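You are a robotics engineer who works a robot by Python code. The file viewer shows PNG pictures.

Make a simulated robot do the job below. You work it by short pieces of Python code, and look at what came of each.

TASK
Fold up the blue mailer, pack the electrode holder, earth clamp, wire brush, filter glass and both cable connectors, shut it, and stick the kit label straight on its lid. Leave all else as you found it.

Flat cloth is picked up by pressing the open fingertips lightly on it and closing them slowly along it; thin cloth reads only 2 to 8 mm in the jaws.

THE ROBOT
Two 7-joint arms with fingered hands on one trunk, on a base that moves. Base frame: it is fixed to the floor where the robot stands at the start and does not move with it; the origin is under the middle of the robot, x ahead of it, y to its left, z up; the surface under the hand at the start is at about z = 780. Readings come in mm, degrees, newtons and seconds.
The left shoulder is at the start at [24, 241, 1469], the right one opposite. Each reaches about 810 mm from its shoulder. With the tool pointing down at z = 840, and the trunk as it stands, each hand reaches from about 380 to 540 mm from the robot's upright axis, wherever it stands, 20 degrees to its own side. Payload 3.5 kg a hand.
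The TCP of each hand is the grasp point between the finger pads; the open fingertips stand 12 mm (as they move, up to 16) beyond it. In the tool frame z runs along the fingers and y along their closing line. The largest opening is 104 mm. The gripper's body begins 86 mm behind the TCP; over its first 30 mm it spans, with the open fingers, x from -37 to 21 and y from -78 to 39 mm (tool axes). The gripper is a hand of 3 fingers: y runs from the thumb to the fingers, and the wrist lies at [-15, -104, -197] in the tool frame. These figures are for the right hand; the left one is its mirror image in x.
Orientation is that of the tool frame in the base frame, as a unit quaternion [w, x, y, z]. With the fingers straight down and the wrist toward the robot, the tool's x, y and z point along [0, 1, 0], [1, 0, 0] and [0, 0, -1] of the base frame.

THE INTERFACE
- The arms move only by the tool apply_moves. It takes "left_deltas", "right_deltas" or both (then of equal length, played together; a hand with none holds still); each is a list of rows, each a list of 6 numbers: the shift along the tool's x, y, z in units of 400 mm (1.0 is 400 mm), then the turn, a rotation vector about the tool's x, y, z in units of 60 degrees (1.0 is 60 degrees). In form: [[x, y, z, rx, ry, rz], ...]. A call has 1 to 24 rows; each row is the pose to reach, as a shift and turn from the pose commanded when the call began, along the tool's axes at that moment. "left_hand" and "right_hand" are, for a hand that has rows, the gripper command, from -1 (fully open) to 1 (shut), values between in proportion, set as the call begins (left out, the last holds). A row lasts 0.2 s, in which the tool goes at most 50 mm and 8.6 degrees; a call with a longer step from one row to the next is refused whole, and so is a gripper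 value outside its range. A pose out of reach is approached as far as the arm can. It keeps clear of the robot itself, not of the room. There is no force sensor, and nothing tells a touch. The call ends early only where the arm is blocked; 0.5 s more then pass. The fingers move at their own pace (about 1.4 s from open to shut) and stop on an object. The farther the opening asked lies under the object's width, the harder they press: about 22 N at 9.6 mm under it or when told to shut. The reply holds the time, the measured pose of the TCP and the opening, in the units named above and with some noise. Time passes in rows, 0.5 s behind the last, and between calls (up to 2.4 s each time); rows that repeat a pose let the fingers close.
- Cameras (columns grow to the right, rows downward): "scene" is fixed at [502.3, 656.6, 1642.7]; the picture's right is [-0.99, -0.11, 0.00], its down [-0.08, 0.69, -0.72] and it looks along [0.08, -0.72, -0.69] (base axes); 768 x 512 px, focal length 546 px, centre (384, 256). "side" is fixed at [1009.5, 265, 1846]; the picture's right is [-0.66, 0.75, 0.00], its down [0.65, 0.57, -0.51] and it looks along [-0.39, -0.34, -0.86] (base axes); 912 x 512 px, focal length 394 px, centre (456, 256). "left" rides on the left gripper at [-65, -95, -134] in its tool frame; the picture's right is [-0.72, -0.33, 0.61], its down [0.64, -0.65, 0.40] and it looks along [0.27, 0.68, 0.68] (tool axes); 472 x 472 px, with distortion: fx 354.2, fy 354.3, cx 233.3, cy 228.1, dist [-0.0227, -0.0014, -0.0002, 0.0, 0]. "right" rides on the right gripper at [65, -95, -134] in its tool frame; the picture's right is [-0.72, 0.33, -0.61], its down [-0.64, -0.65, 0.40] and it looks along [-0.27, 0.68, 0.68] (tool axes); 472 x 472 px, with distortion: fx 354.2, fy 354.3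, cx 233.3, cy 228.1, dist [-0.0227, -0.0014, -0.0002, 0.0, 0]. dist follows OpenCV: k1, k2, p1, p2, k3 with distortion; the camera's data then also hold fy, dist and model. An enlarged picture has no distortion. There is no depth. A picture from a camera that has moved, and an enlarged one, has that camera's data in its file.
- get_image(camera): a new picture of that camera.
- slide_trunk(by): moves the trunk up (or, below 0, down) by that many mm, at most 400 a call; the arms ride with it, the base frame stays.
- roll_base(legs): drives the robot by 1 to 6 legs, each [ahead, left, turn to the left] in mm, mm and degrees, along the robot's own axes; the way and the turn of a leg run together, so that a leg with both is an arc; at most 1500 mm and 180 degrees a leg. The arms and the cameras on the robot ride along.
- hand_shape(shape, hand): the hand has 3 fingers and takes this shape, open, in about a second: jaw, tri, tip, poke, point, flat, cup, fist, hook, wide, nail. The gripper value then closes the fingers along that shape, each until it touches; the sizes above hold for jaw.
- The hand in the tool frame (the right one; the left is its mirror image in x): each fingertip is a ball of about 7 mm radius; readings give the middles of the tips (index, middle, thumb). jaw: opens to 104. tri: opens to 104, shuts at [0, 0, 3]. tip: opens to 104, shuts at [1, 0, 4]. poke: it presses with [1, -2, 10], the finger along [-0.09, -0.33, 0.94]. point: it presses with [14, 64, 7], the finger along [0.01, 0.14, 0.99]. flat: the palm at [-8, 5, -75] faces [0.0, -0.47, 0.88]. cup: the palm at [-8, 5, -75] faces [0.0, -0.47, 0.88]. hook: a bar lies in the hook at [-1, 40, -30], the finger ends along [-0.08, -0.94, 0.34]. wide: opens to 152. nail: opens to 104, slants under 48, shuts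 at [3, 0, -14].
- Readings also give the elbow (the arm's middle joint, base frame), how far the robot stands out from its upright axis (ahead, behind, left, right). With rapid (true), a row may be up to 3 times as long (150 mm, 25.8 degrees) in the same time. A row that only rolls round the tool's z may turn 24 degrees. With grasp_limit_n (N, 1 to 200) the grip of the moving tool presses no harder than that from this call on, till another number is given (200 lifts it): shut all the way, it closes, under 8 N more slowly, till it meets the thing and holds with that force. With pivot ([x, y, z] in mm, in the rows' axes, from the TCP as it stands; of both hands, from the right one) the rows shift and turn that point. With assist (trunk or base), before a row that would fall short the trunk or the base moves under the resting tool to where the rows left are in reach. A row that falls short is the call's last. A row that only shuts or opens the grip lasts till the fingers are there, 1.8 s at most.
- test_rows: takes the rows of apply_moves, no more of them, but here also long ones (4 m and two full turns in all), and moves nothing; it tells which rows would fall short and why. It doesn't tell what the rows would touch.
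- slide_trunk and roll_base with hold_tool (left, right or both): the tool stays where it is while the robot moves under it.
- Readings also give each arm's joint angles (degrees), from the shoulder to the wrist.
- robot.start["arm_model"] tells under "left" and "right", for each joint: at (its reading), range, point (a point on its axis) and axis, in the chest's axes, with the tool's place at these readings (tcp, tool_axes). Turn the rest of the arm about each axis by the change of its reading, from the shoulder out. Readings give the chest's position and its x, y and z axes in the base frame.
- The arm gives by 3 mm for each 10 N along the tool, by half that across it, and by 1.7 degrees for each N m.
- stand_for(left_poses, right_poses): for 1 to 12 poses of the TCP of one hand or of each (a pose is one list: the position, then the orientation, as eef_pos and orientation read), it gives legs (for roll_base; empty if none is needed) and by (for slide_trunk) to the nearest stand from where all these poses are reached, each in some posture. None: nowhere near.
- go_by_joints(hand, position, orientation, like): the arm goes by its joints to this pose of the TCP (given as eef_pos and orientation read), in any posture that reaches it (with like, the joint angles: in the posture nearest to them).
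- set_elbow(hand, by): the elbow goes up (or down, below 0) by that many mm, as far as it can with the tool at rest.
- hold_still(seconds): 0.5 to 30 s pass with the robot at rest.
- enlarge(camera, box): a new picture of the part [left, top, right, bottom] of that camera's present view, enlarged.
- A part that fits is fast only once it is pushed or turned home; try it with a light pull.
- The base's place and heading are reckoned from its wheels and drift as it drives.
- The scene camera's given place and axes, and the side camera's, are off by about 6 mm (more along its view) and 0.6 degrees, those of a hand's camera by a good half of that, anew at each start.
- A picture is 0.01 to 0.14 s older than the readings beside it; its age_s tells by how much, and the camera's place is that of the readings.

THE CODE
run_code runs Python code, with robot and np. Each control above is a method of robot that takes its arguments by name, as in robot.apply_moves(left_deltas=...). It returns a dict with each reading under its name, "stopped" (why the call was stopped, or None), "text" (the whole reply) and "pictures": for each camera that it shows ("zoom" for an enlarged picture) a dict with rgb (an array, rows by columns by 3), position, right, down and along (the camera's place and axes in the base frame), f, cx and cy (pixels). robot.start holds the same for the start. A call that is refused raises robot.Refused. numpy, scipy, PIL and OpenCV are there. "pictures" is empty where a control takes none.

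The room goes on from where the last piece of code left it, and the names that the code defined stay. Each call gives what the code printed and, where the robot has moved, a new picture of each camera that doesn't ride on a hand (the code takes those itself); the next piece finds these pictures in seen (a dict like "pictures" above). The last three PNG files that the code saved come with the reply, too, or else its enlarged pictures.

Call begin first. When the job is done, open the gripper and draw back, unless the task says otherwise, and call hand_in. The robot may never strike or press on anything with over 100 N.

Request:
begin()

```text
The code runs in /workdir/runs/start0.
time: 0.0
left_eef_pos: [281.5, -41.5, 978.0]
left_orientation: [-0.001, 0.707, 0.707, 0.0]
left_gripper_width: 103.7
left_shape: jaw
left_fingertips: [[-5.9, 57.5, 2.7], [10.8, 59.8, 3.8], [0.1, -59.0, 1.9]]
left_joint angles: [1.3, 0.6, -61.1, 97.7, -31.5, -79.5, 62.1]
left_elbow: [39.9, 220.9, 1168.0]
right_eef_pos: [358.8, -442.6, 1074.2]
right_orientation: [0.001, 0.707, 0.708, -0.001]
right_gripper_width: 103.6
right_shape: jaw
right_fingertips: [[6.5, 57.1, 2.7], [-10.6, 59.9, 3.2], [-0.4, -58.6, 2.6]]
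right_joint angles: [-24.6, 56.0, 10.6, 111.7, 45.2, -49.9, 16.0]
right_elbow: [-23.0, -491.4, 1307.4]
trunk travel left (down, up): [-563.0, 191.0]
robot x, y, heading: [-0.2, -0.0, -0.0]
stands out: [435.0, 240.0, 304.0, 564.0]
chest position: [2.2, -0.9, 1469.4]
chest axes: [[1.0, 0.0, -0.0098], [0.0, 1.0, 0.0], [0.0098, 0.0, 1.0]]
at 0 s; pictures: scene, side
```

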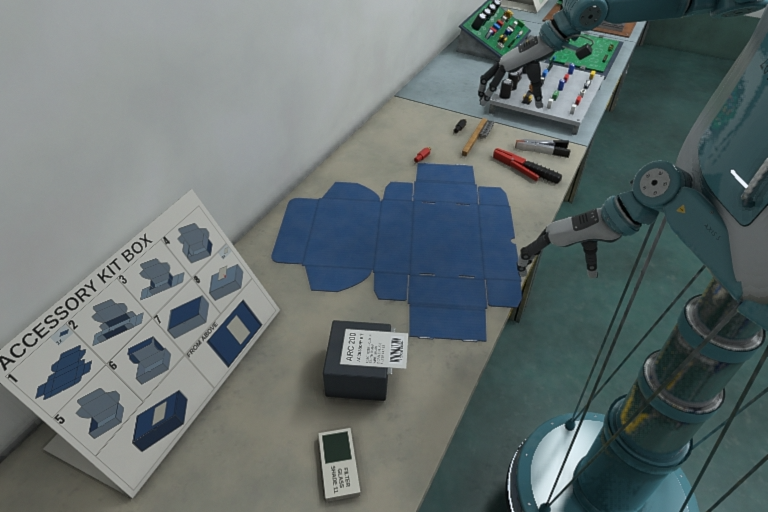

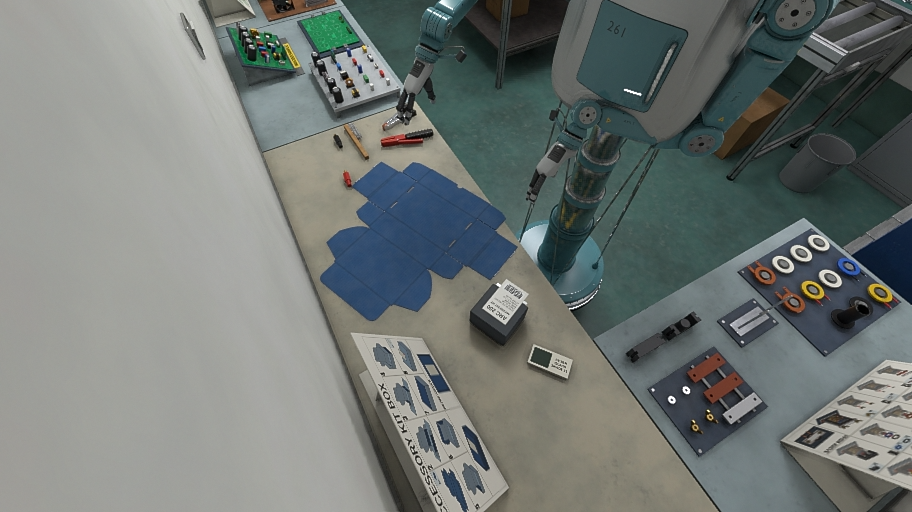

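```python
import time
from PIL import Image
print(robot.start.keys())
print(robot.start['arm_model'])
def save(p,name):
    Image.fromarray(np.asarray(p['rgb']).astype(np.uint8)).save(name)
r=robot.enlarge(camera='scene',box=[0,180,290,500]); save(r['pictures']['zoom'],'z1.png'); print(r['text']); print({k:v for k,v in r['pictures']['zoom'].items() if k!='rgb'}, r['pictures']['zoom']['rgb'].shape)
r=robot.enlarge(camera='scene',box=[260,140,540,360]); save(r['pictures']['zoom'],'z2.png')
r=robot.enlarge(camera='scene',box=[400,95,590,200]); save(r['pictures']['zoom'],'z3.png')
```

```text
dict_keys(['stopped', 'text', 'time', 'left_eef_pos', 'left_orientation', 'left_gripper_width', 'left_shape', 'left_fingertips', 'left_joint angles', 'left_elbow', 'right_eef_pos', 'right_orientation', 'right_gripper_width', 'right_shape', 'right_fingertips', 'right_joint angles', 'right_elbow', 'trunk travel left (down, up)', 'robot x, y, heading', 'stands out', 'chest position', 'chest axes', 'pictures', 'arm_model'])
{'left': {'at': [1.27, 0.58, -61.13, 97.67, -31.55, -79.51, 62.13], 'range': [[-66.0, 170.0], [-23.0, 147.0], [-147.0, 147.0], [2.0, 144.0], [-164.0, 164.0], [-115.0, 115.0], [-172.0, 172.0]], 'point': [[20.0, 173.5, 0.0], [20.0, 240.5, 0.0], [22.0, 241.4, -90.5], [40.6, 218.4, -301.5], [85.4, 137.9, -317.9], [175.5, -26.7, -292.2], [209.0, -26.6, -335.8]], 'axis': [[0.0, -1.0, 0.0], [0.9998, 0.0, 0.0222], [-0.0222, -0.0101, 0.9997], [-0.8754, -0.4827, -0.0244], [-0.4755, 0.8692, -0.1353], [-0.7008, -0.4673, -0.539], [-0.6095, -0.0005, 0.7928]], 'slides': [False, False, False, False, False, False, False], 'tcp': [281.8, -41.6, -488.5], 'tool_axes': [[-0.0002, 1.0, 0.0005], [1.0, 0.0002, 0.0096], [0.0096, 0.0005, -1.0]]}, 'right': {'at': [-24.57, 55.99, 10.58, 111.72, 45.24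, -49.89, 15.97], 'range': [[-66.0, 170.0], [-23.0, 147.0], [-147.0, 147.0], [2.0, 144.0], [-164.0, 164.0], [-115.0, 115.0], [-172.0, 172.0]], 'point': [[20.0, -173.5, 0.0], [20.0, -240.5, 0.0], [-1.1, -315.5, -46.0], [-22.7, -493.5, -161.2], [68.2, -497.8, -183.3], [252.8, -457.8, -195.2], [286.4, -457.8, -238.8]], 'axis': [[0.0, -1.0, 0.0], [-0.9094, 0.0, 0.4159], [-0.2326, -0.8289, -0.5087], [0.1719, -0.5499, 0.8173], [0.9754, 0.2114, -0.0629], [0.2192, -0.961, 0.1688], [0.6095, -0.0003, -0.7928]], 'slides': [False, False, False, False, False, False, False], 'tcp': [359.2, -442.8, -391.4], 'tool_axes': [[-0.0011, 1.0, -0.0012], [1.0, 0.0011, 0.0096], [0.0096, -0.0012, -1.0]]}}
1.60 times; it has an f, cx and cy of its own
{'position': array([ 502.3,  656.6, 1642.7]), 'right': array([-0.994 , -0.1091,  0.    ]), 'down': array([-0.0754,  0.6867, -0.723 ]), 'along': array([ 0.0789, -0.7187, -0.6909]), 'f': 874.2, 'cx': 614.4, 'cy': 121.6, 'age_s': 0.07} (512, 768, 3)
at 0 s; pictures: z1.png, z2.png, z3.png
```

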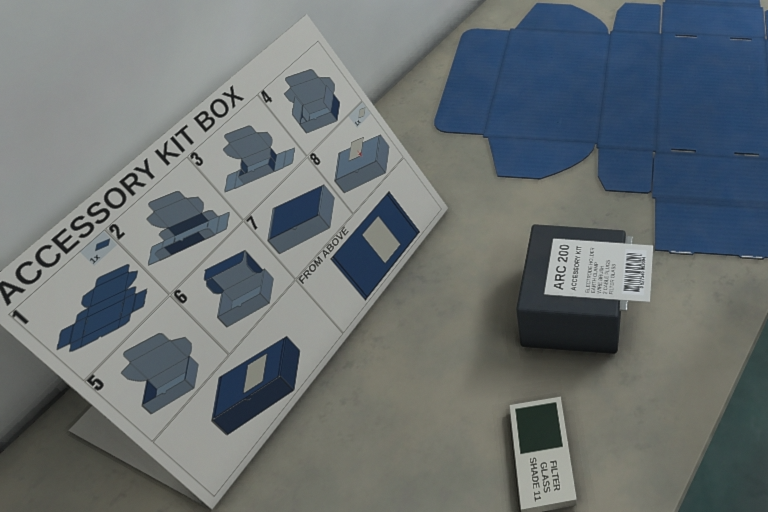

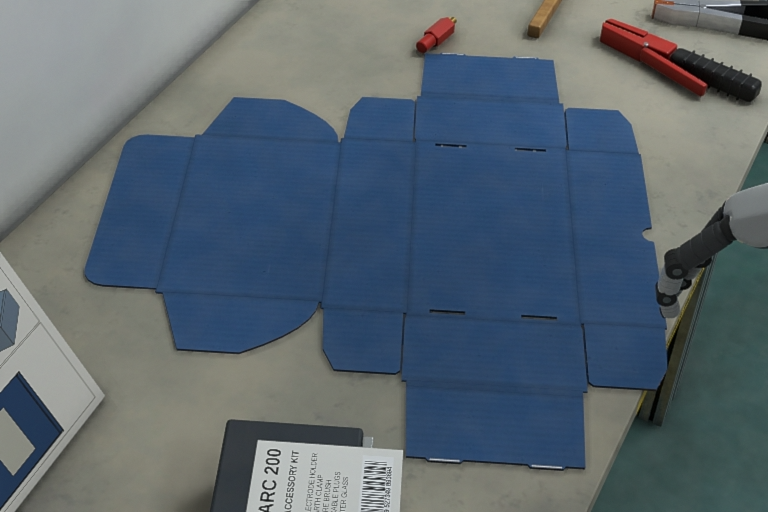

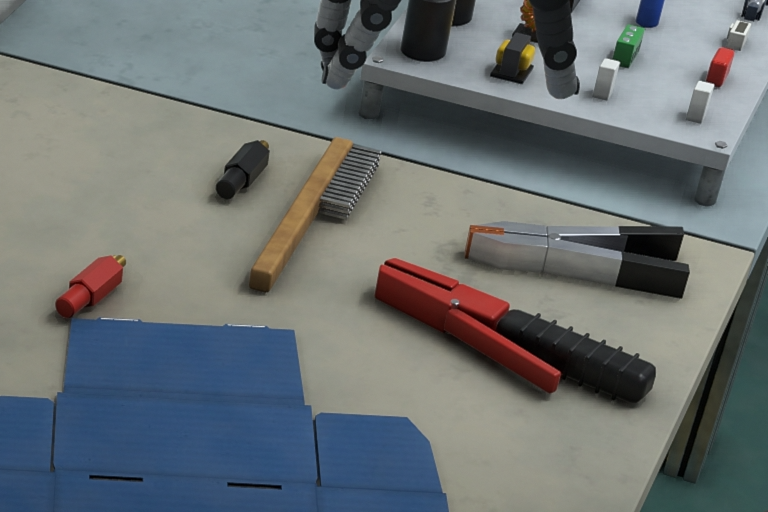

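```python
r=robot.enlarge(camera='scene',box=[20,290,160,410]); save(r['pictures']['zoom'],'z1.png')
r=robot.enlarge(camera='scene',box=[120,210,270,320]); save(r['pictures']['zoom'],'z2.png')
r=robot.enlarge(camera='scene',box=[65,330,215,460]); save(r['pictures']['zoom'],'z3.png')
```

```text
at 0 s; pictures: z1.png, z2.png, z3.png
```

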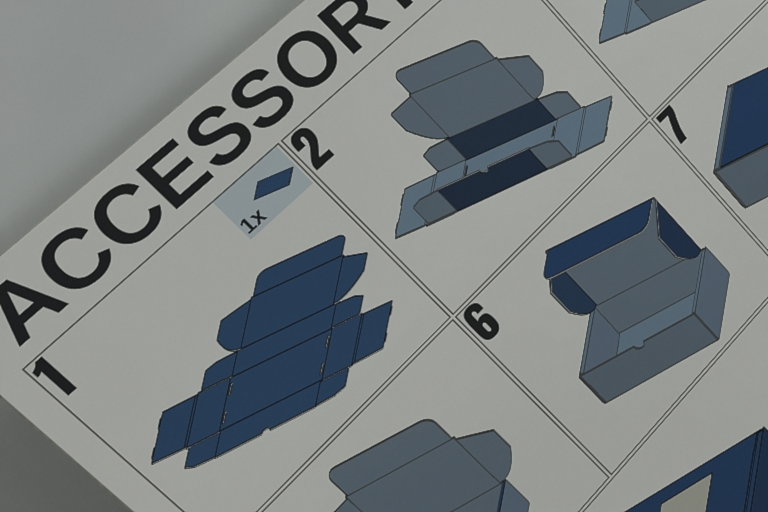

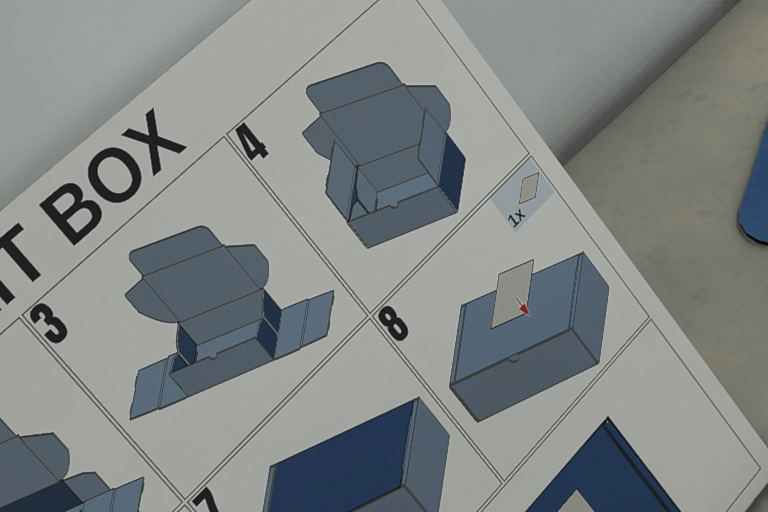

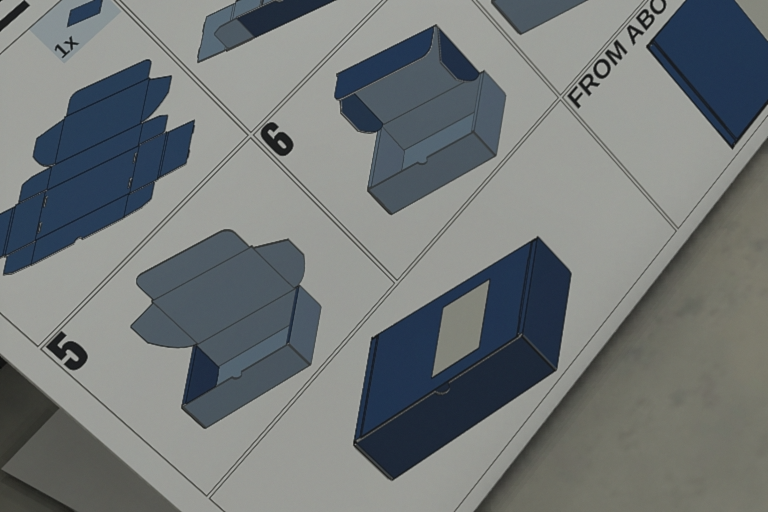

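```python
r=robot.enlarge(camera='scene',box=[155,240,285,380]); save(r['pictures']['zoom'],'z1.png')
r=robot.enlarge(camera='scene',box=[305,310,430,410]); save(r['pictures']['zoom'],'z2.png')
r=robot.enlarge(camera='side',box=[460,270,580,385]); save(r['pictures']['zoom'],'z3.png')
```

```text
at 0 s; pictures: z1.png, z2.png, z3.png
```

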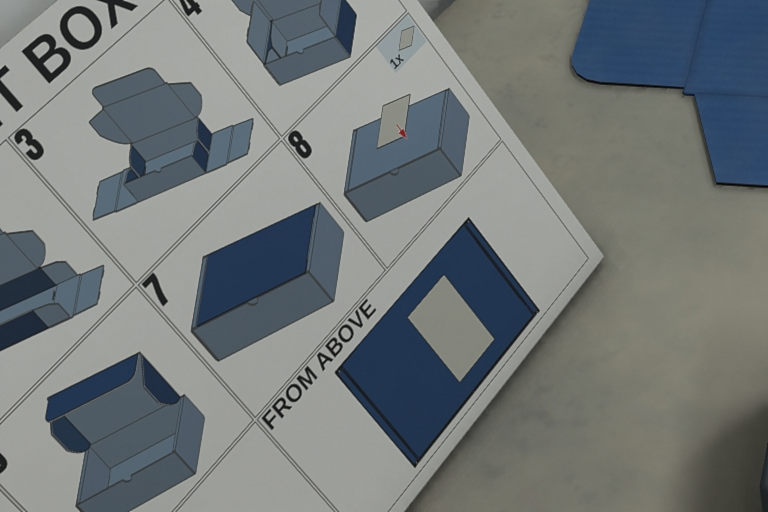

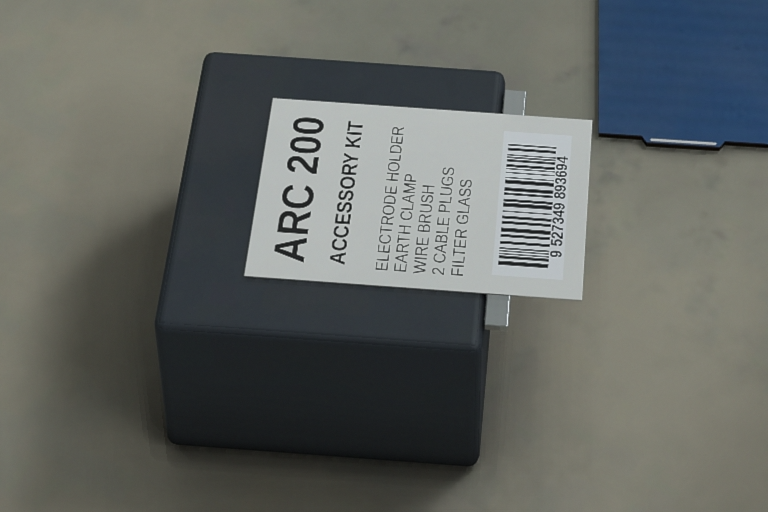

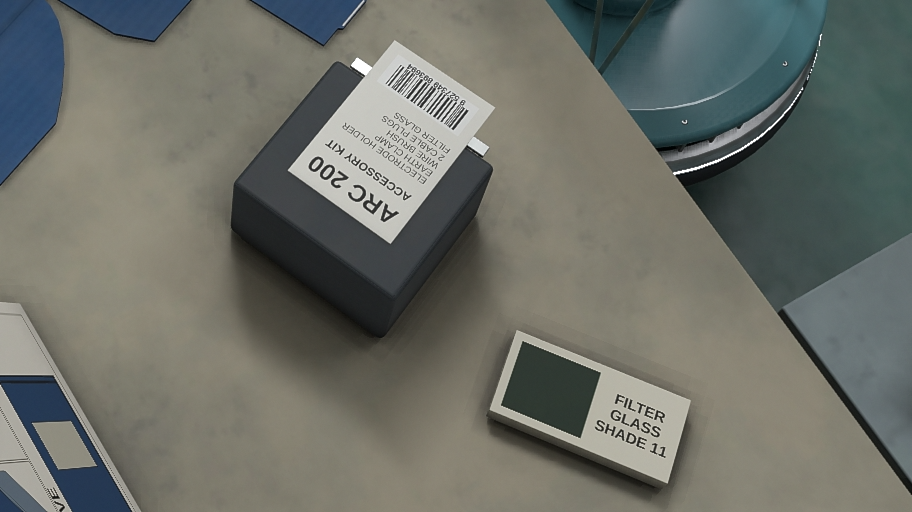

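```python
import cv2
from scipy.spatial.transform import Rotation as Rot
from PIL import ImageDraw
np.set_printoptions(precision=1,suppress=True,linewidth=160)
def proj(p,X):
    X=np.asarray(X,float)
    d=X-np.asarray(p['position'])
    z=d@np.asarray(p['along']); x=d@np.asarray(p['right'])/z; y=d@np.asarray(p['down'])/z
    if 'dist' in p and p['dist'] is not None:
        k1,k2,p1,p2,k3=p['dist']; r2=x*x+y*y; f=1+k1*r2+k2*r2*r2+k3*r2**3
        x,y=x*f+2*p1*x*y+p2*(r2+2*x*x), y*f+p1*(r2+2*y*y)+2*p2*x*y
    return np.stack([p['cx']+p['f']*x,p['cy']+p.get('fy',p['f'])*y],-1)
def ray(p,uv):
    x=(uv[0]-p['cx'])/p['f']; y=(uv[1]-p['cy'])/p.get('fy',p['f'])
    if 'dist' in p and p['dist'] is not None:
        k1,k2,p1,p2,k3=p['dist']; x0,y0=x,y
        for _ in range(8):
            r2=x*x+y*y; f=1+k1*r2+k2*r2*r2+k3*r2**3
            x=(x0-(2*p1*x*y+p2*(r2+2*x*x)))/f; y=(y0-(p1*(r2+2*y*y)+2*p2*x*y))/f
    d=np.asarray(p['along'])+x*np.asarray(p['right'])+y*np.asarray(p['down'])
    return np.asarray(p['position'],float),d/np.linalg.norm(d)
def onz(p,uv,z):
    o,d=ray(p,uv); return o+d*(z-o[2])/d[2]
def tri(*obs):
    A=np.zeros((3,3));b=np.zeros(3);rs=[]
    for p,uv in obs:
        o,d=ray(p,uv);M=np.eye(3)-np.outer(d,d);A+=M;b+=M@o;rs.append((o,M))
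    X=np.linalg.solve(A,b)
    return X,[round(float(np.linalg.norm(M@(X-o))),1) for o,M in rs]
def rect(p,x0,x1,y0,y1,z,s=2.0,grid=50,name=None):
    # top view: up = +x, left = +y
    xs=np.arange(x1,x0,-1/s); ys=np.arange(y1,y0,-1/s)
    X,Y=np.meshgrid(xs,ys,indexing='ij')
    uv=proj(p,np.stack([X,Y,np.full_like(X,z)],-1)).astype(np.float32)
    im=cv2.remap(np.asarray(p['rgb']).astype(np.uint8),uv[...,0],uv[...,1],cv2.INTER_CUBIC)
    im=Image.fromarray(im);d=ImageDraw.Draw(im)
    if grid:
        for x in np.arange(np.ceil(x0/grid)*grid,x1,grid):
            d.line([(0,(x1-x)*s),(10,(x1-x)*s)],fill=(255,255,0)); d.text((12,(x1-x)*s-5),str(int(x)),fill=(255,255,0))
            for y in np.arange(np.ceil(y0/grid)*grid,y1,grid):
                u,v=(y1-y)*s,(x1-x)*s
                d.line([(u-3,v),(u+3,v)],fill=(255,255,0));d.line([(u,v-3),(u,v+3)],fill=(255,255,0))
        for y in np.arange(np.ceil(y0/grid)*grid,y1,grid):
            d.text(((y1-y)*s-10,2),str(int(y)),fill=(255,255,0))
    if name: im.save(name)
    return im
zs=robot.enlarge(camera='scene',box=[255,140,545,360])['pictures']['zoom']
zd=robot.enlarge(camera='side',box=[305,150,535,330])['pictures']['zoom']
save(zd,'z3.png')
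rect(zs,230,830,-330,240,782,s=1.8,name='z1.png')
rect(zd,230,830,-330,240,782,s=1.8,name='z2.png')
```

```text
at 0 s; pictures: z3.png, z1.png, z2.png
```

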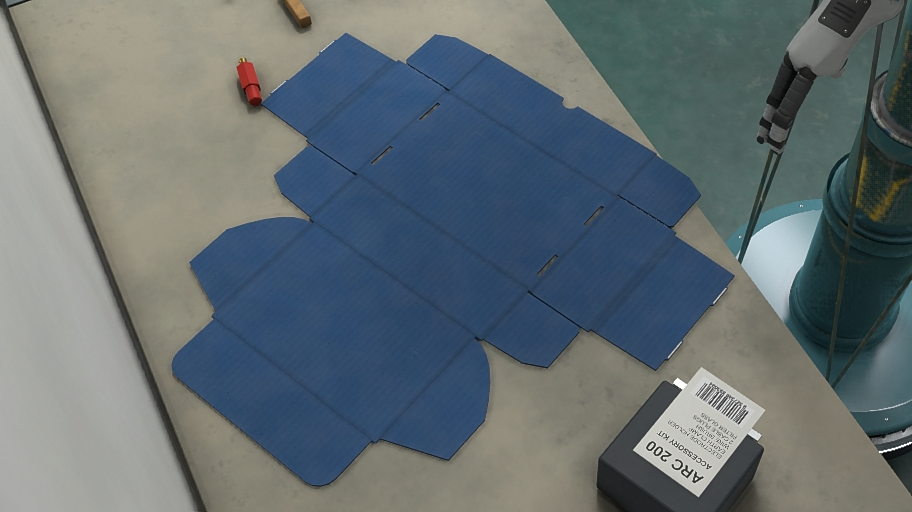

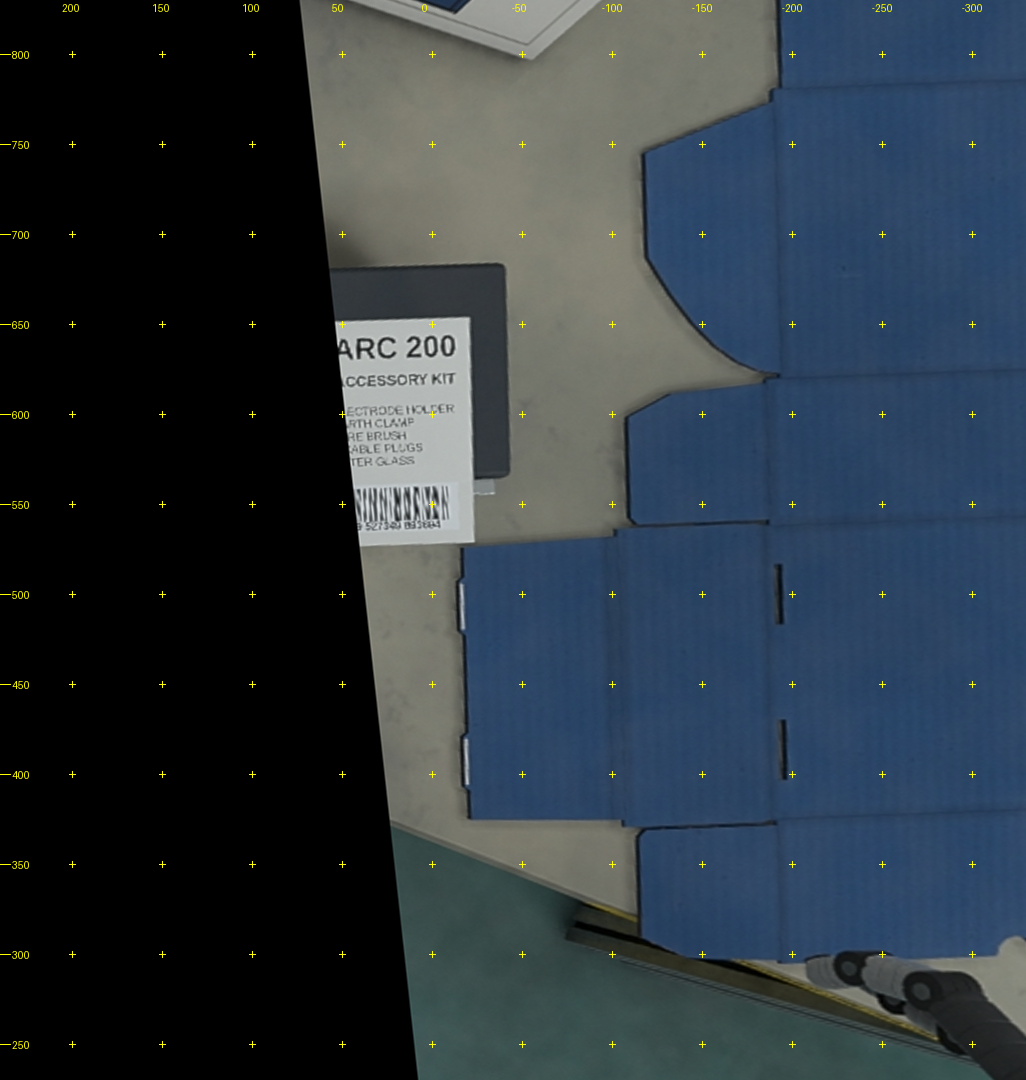

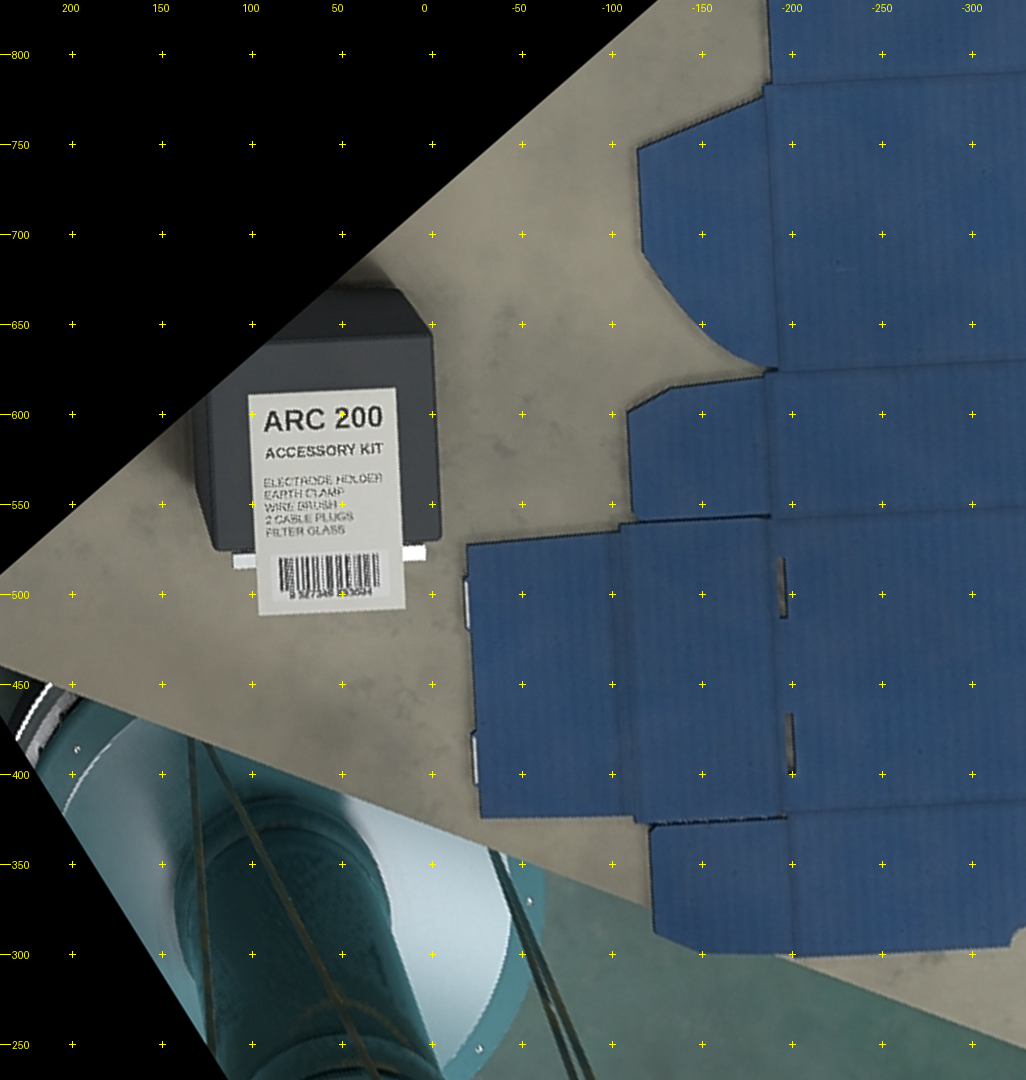

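```python
rect(zs,260,900,-680,20,782,s=1.6,name='z1.png')
rect(zd,260,900,-680,20,782,s=1.6,name='z2.png')
S0=robot.start['pictures']
rect(S0['side'],-300,1300,-1300,800,780,s=0.55,grid=100,name='z3.png')
```

```text
at 0 s; pictures: z1.png, z2.png, z3.png
```

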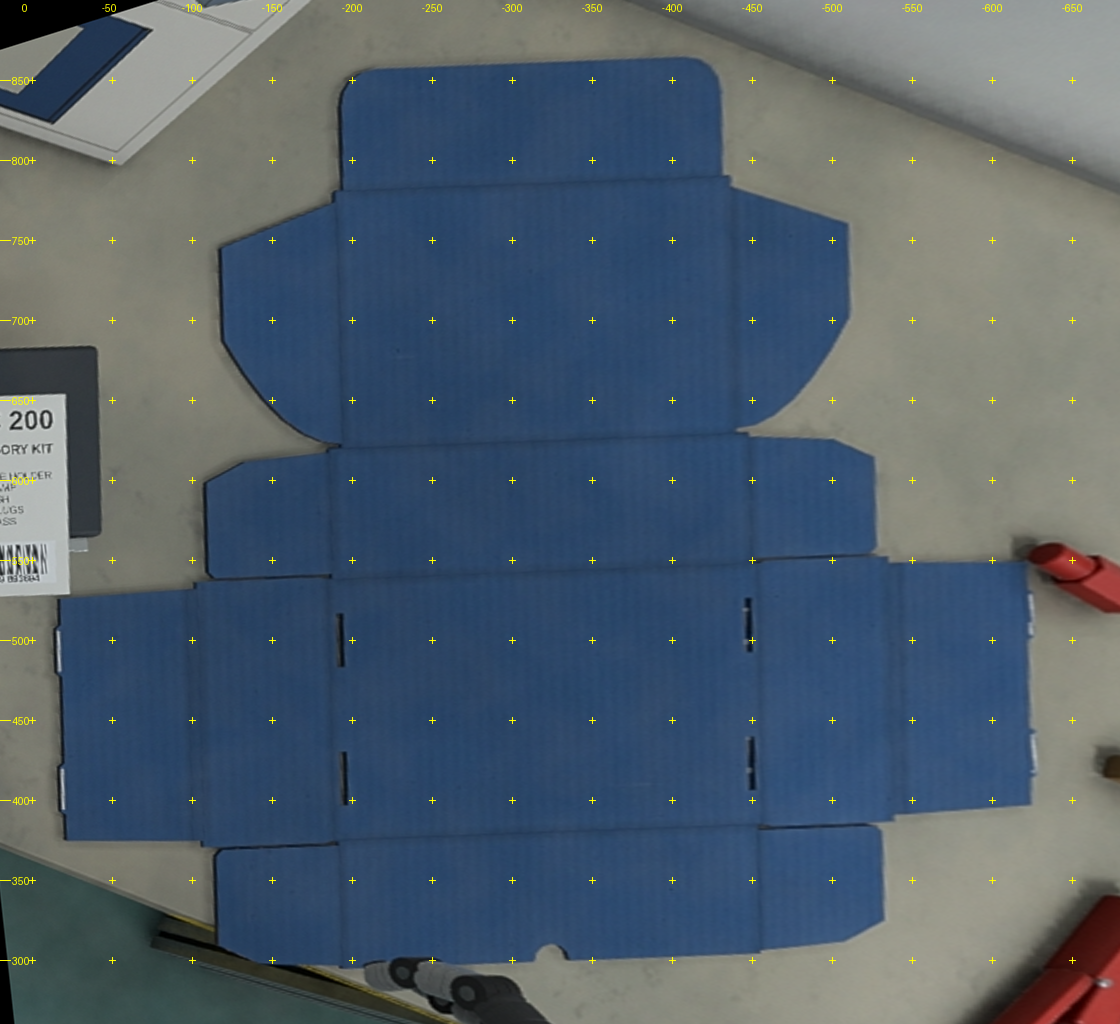

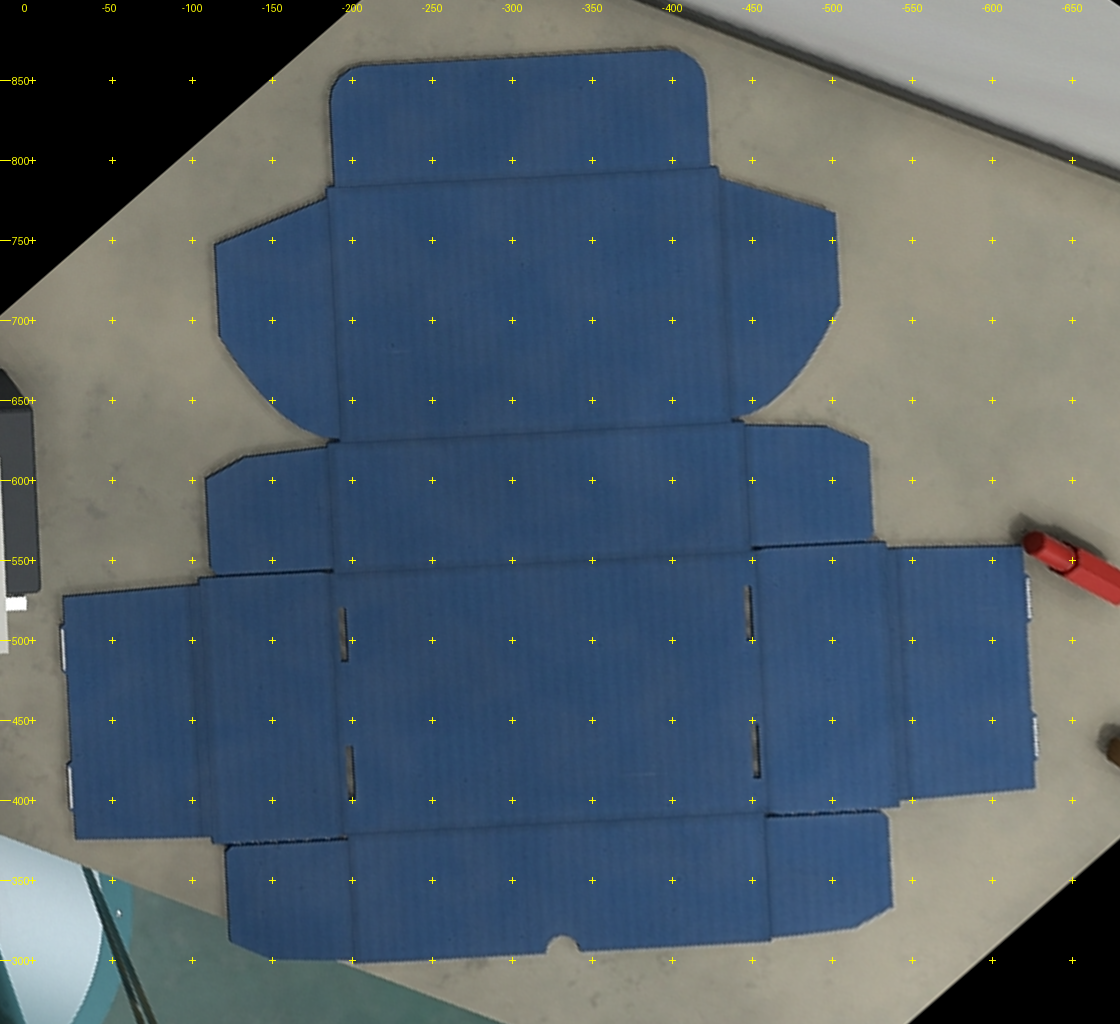

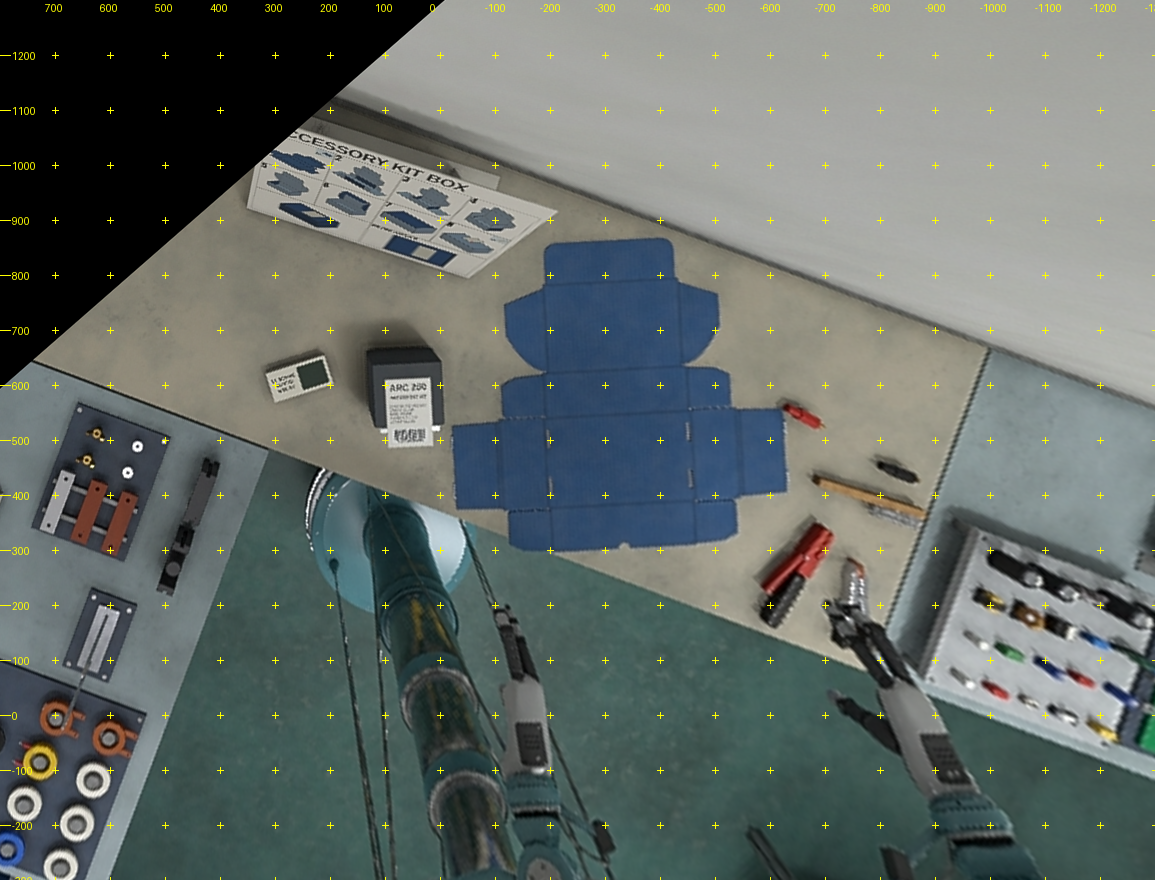

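```python
pl=robot.get_image(camera='left'); pr=robot.get_image(camera='right')
print(pl['text']); print({k:v for k,v in pl['pictures']['left'].items() if k!='rgb'})
Image.fromarray(np.hstack([pl['pictures']['left']['rgb'],pr['pictures']['right']['rgb']])).save('z1.png')
r=robot.enlarge(camera='scene',box=[505,160,700,300]); save(r['pictures']['zoom'],'z2.png')
r=robot.enlarge(camera='scene',box=[465,0,640,125]); save(r['pictures']['zoom'],'z3.png')
import inspect
print([m for m in dir(robot) if not m.startswith('_')])
```

```text
taken
{'position': array([ 184.6, -106. , 1112.4]), 'right': array([-0.3, -0.7, -0.6]), 'down': array([-0.7,  0.6, -0.4]), 'along': array([ 0.7,  0.3, -0.7]), 'f': 354.2, 'cx': 233.3, 'cy': 228.1, 'fy': 354.3, 'dist': array([-0., -0., -0.,  0.,  0.]), 'model': 'radial', 'age_s': 0.044}
['Refused', 'start']
at 0 s; pictures: z1.png, z2.png, z3.png
```

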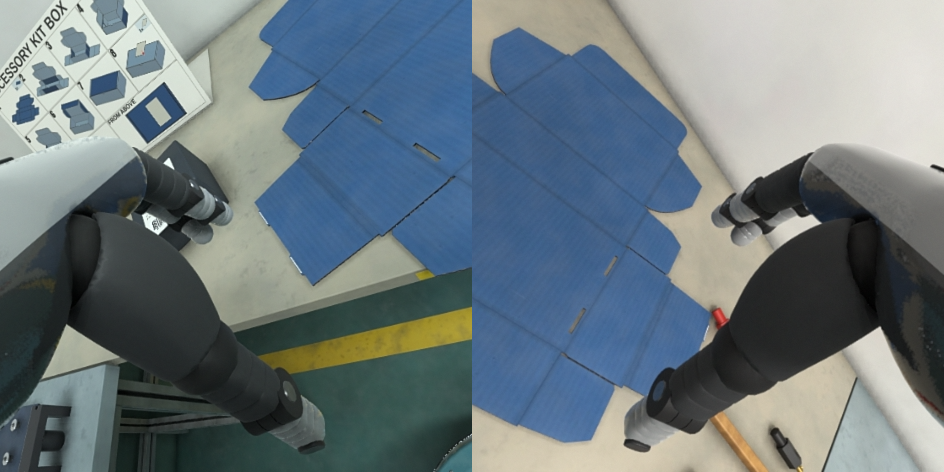

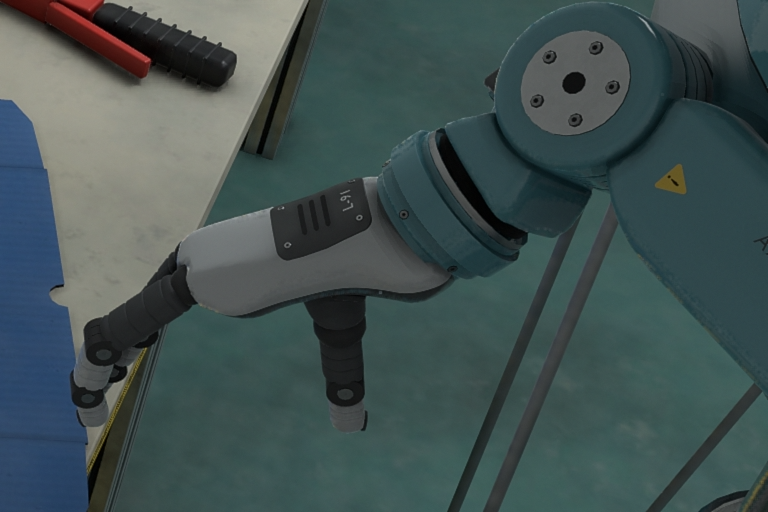

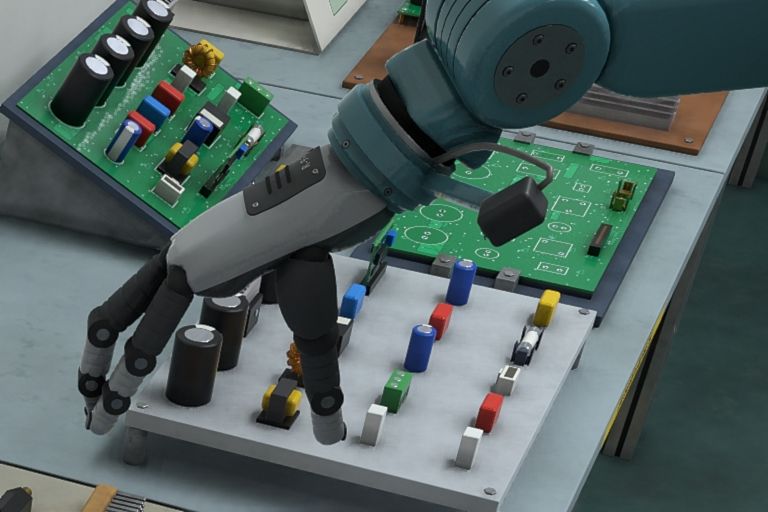

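```python
r=robot.enlarge(camera='left',box=[240,150,400,310]); save(r['pictures']['zoom'],'z1.png'); zl1=r['pictures']['zoom']; print(zl1['rgb'].shape)
r=robot.enlarge(camera='left',box=[230,0,472,200]); save(r['pictures']['zoom'],'z2.png'); zl2=r['pictures']['zoom']
r=robot.enlarge(camera='right',box=[0,20,250,270]); save(r['pictures']['zoom'],'z3.png'); zr1=r['pictures']['zoom']
```

```text
(472, 472, 3)
at 0 s; pictures: z1.png, z2.png, z3.png
```

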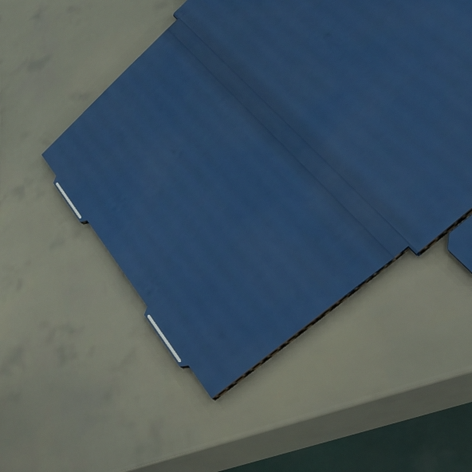

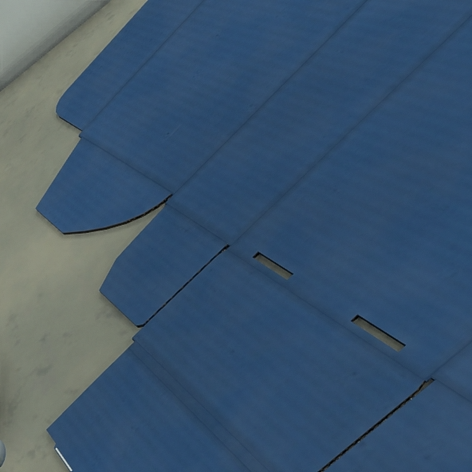

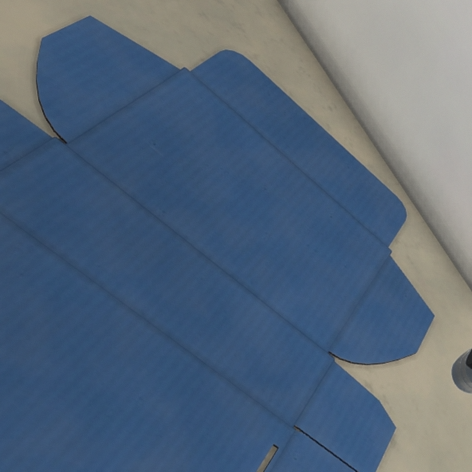

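```python
from scipy.optimize import least_squares
AM=robot.start['arm_model']
def q2R(q): return Rot.from_quat([q[1],q[2],q[3],q[0]]).as_matrix()
def R2q(R):
    q=Rot.from_matrix(R).as_quat(); return [float(q[3]),float(q[0]),float(q[1]),float(q[2])]
def rv(a,deg):
    a=np.asarray(a,float); return Rot.from_rotvec(a/np.linalg.norm(a)*np.radians(deg)).as_matrix()
def unit(a):
    a=np.asarray(a,float); return a/np.linalg.norm(a)
def _rod(a,t):
    K=np.array([[0,-a[2],a[1]],[a[2],0,-a[0]],[-a[1],a[0],0]]); return np.eye(3)+np.sin(t)*K+(1-np.cos(t))*K@K
def fk(h,q,full=False):
    m=AM[h]; R=np.eye(3); t=np.zeros(3); pts=[]
    for i in range(7):
        a=unit(m['axis'][i]); p=np.array(m['point'][i]); pts.append(R@p+t)
        Ri=_rod(a,np.radians(q[i]-m['at'][i])); t=t+R@(p-Ri@p); R=R@Ri
    P=R@np.array(m['tcp'])+t; RR=R@np.array(m['tool_axes']).T
    return (P,RR,pts) if full else (P,RR)
ST=dict(robot.start)
def chest(s=None):
    s=s or ST
    return np.array(s['chest position']),np.array(s['chest axes']).T
def ik(h,P,R,q0=None,ch=None,margin=3,w=0.002):
    c,C=ch or chest()
    Pl=C.T@(np.asarray(P)-c); Rl=C.T@R
    rg=np.array(AM[h]['range']); lo=rg[:,0]+margin; hi=rg[:,1]-margin
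    q0=np.clip(np.array(q0 if q0 is not None else ST[h+'_joint angles'],float),lo+.1,hi-.1)
    def f(q):
        p,r=fk(h,q); return np.r_[p-Pl,Rot.from_matrix(r@Rl.T).as_rotvec()*200,(q-q0)*w]
    s=least_squares(f,q0,bounds=(lo,hi),max_nfev=60)
    return s.x,float(np.linalg.norm(s.fun[:6]))
CMD={h:(np.array(ST[h+'_eef_pos'],float),q2R(ST[h+'_orientation'])) for h in('left','right')}
GR={'left':-1,'right':-1}
def meas(h): return np.array(ST[h+'_eef_pos'],float),q2R(ST[h+'_orientation'])
def upd(r):
    for k,v in r.items():
        if k not in('pictures',): ST[k]=v
    return r
def sync(hs=('left','right')):
    for h in ([hs] if isinstance(hs,str) else hs): CMD[h]=meas(h)
def show(hs=('left','right')):
    for h in ([hs] if isinstance(hs,str) else hs):
        p,R=meas(h); pc,Rc=CMD[h]
        print(h,'p',p,'err',p-pc,'rot err %.1f'%np.degrees(Rot.from_matrix(R@Rc.T).magnitude()),'w',ST[h+'_gripper_width'],'q',np.array(ST[h+'_joint angles']).round(0))
for h in('left','right'):
    c,C=chest(); p,R=fk(h,ST[h+'_joint angles']); print(C@p+c)
Rdown=np.array([[0,1,0],[1,0,0],[0,0,-1]],float).T
r=robot.test_rows(left_deltas=[[0,0.1,0,0,0,0]]); print(r['text'])
r=robot.stand_for(left_poses=[[460,-200,800]+R2q(Rdown),[700,-200,800]+R2q(Rdown),[300,-200,800]+R2q(Rdown)],right_poses=[[460,-450,800]+R2q(Rdown),[700,-450,800]+R2q(Rdown),[300,-450,800]+R2q(Rdown)]); print(r['text'])
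r=robot.enlarge(camera='side',box=[480,0,760,330]); save(r['pictures']['zoom'],'z1.png')
r=robot.enlarge(camera='scene',box=[400,200,768,512]); save(r['pictures']['zoom'],'z2.png')
r=robot.enlarge(camera='left',box=[80,250,472,472]); save(r['pictures']['zoom'],'z3.png')
```

```text
[279.5 -42.4 978.3]
[ 357.4 -444.1 1074.4]
every row is in reach
left fingertips at the last pose, as now bent (base frame): [[379.0, -48.0, 975.0], [380.0, -31.0, 974.0], [262.0, -42.0, 976.0]]
legs: None
by: None
at 0 s; pictures: scene, side, z1.png, z2.png, z3.png
```

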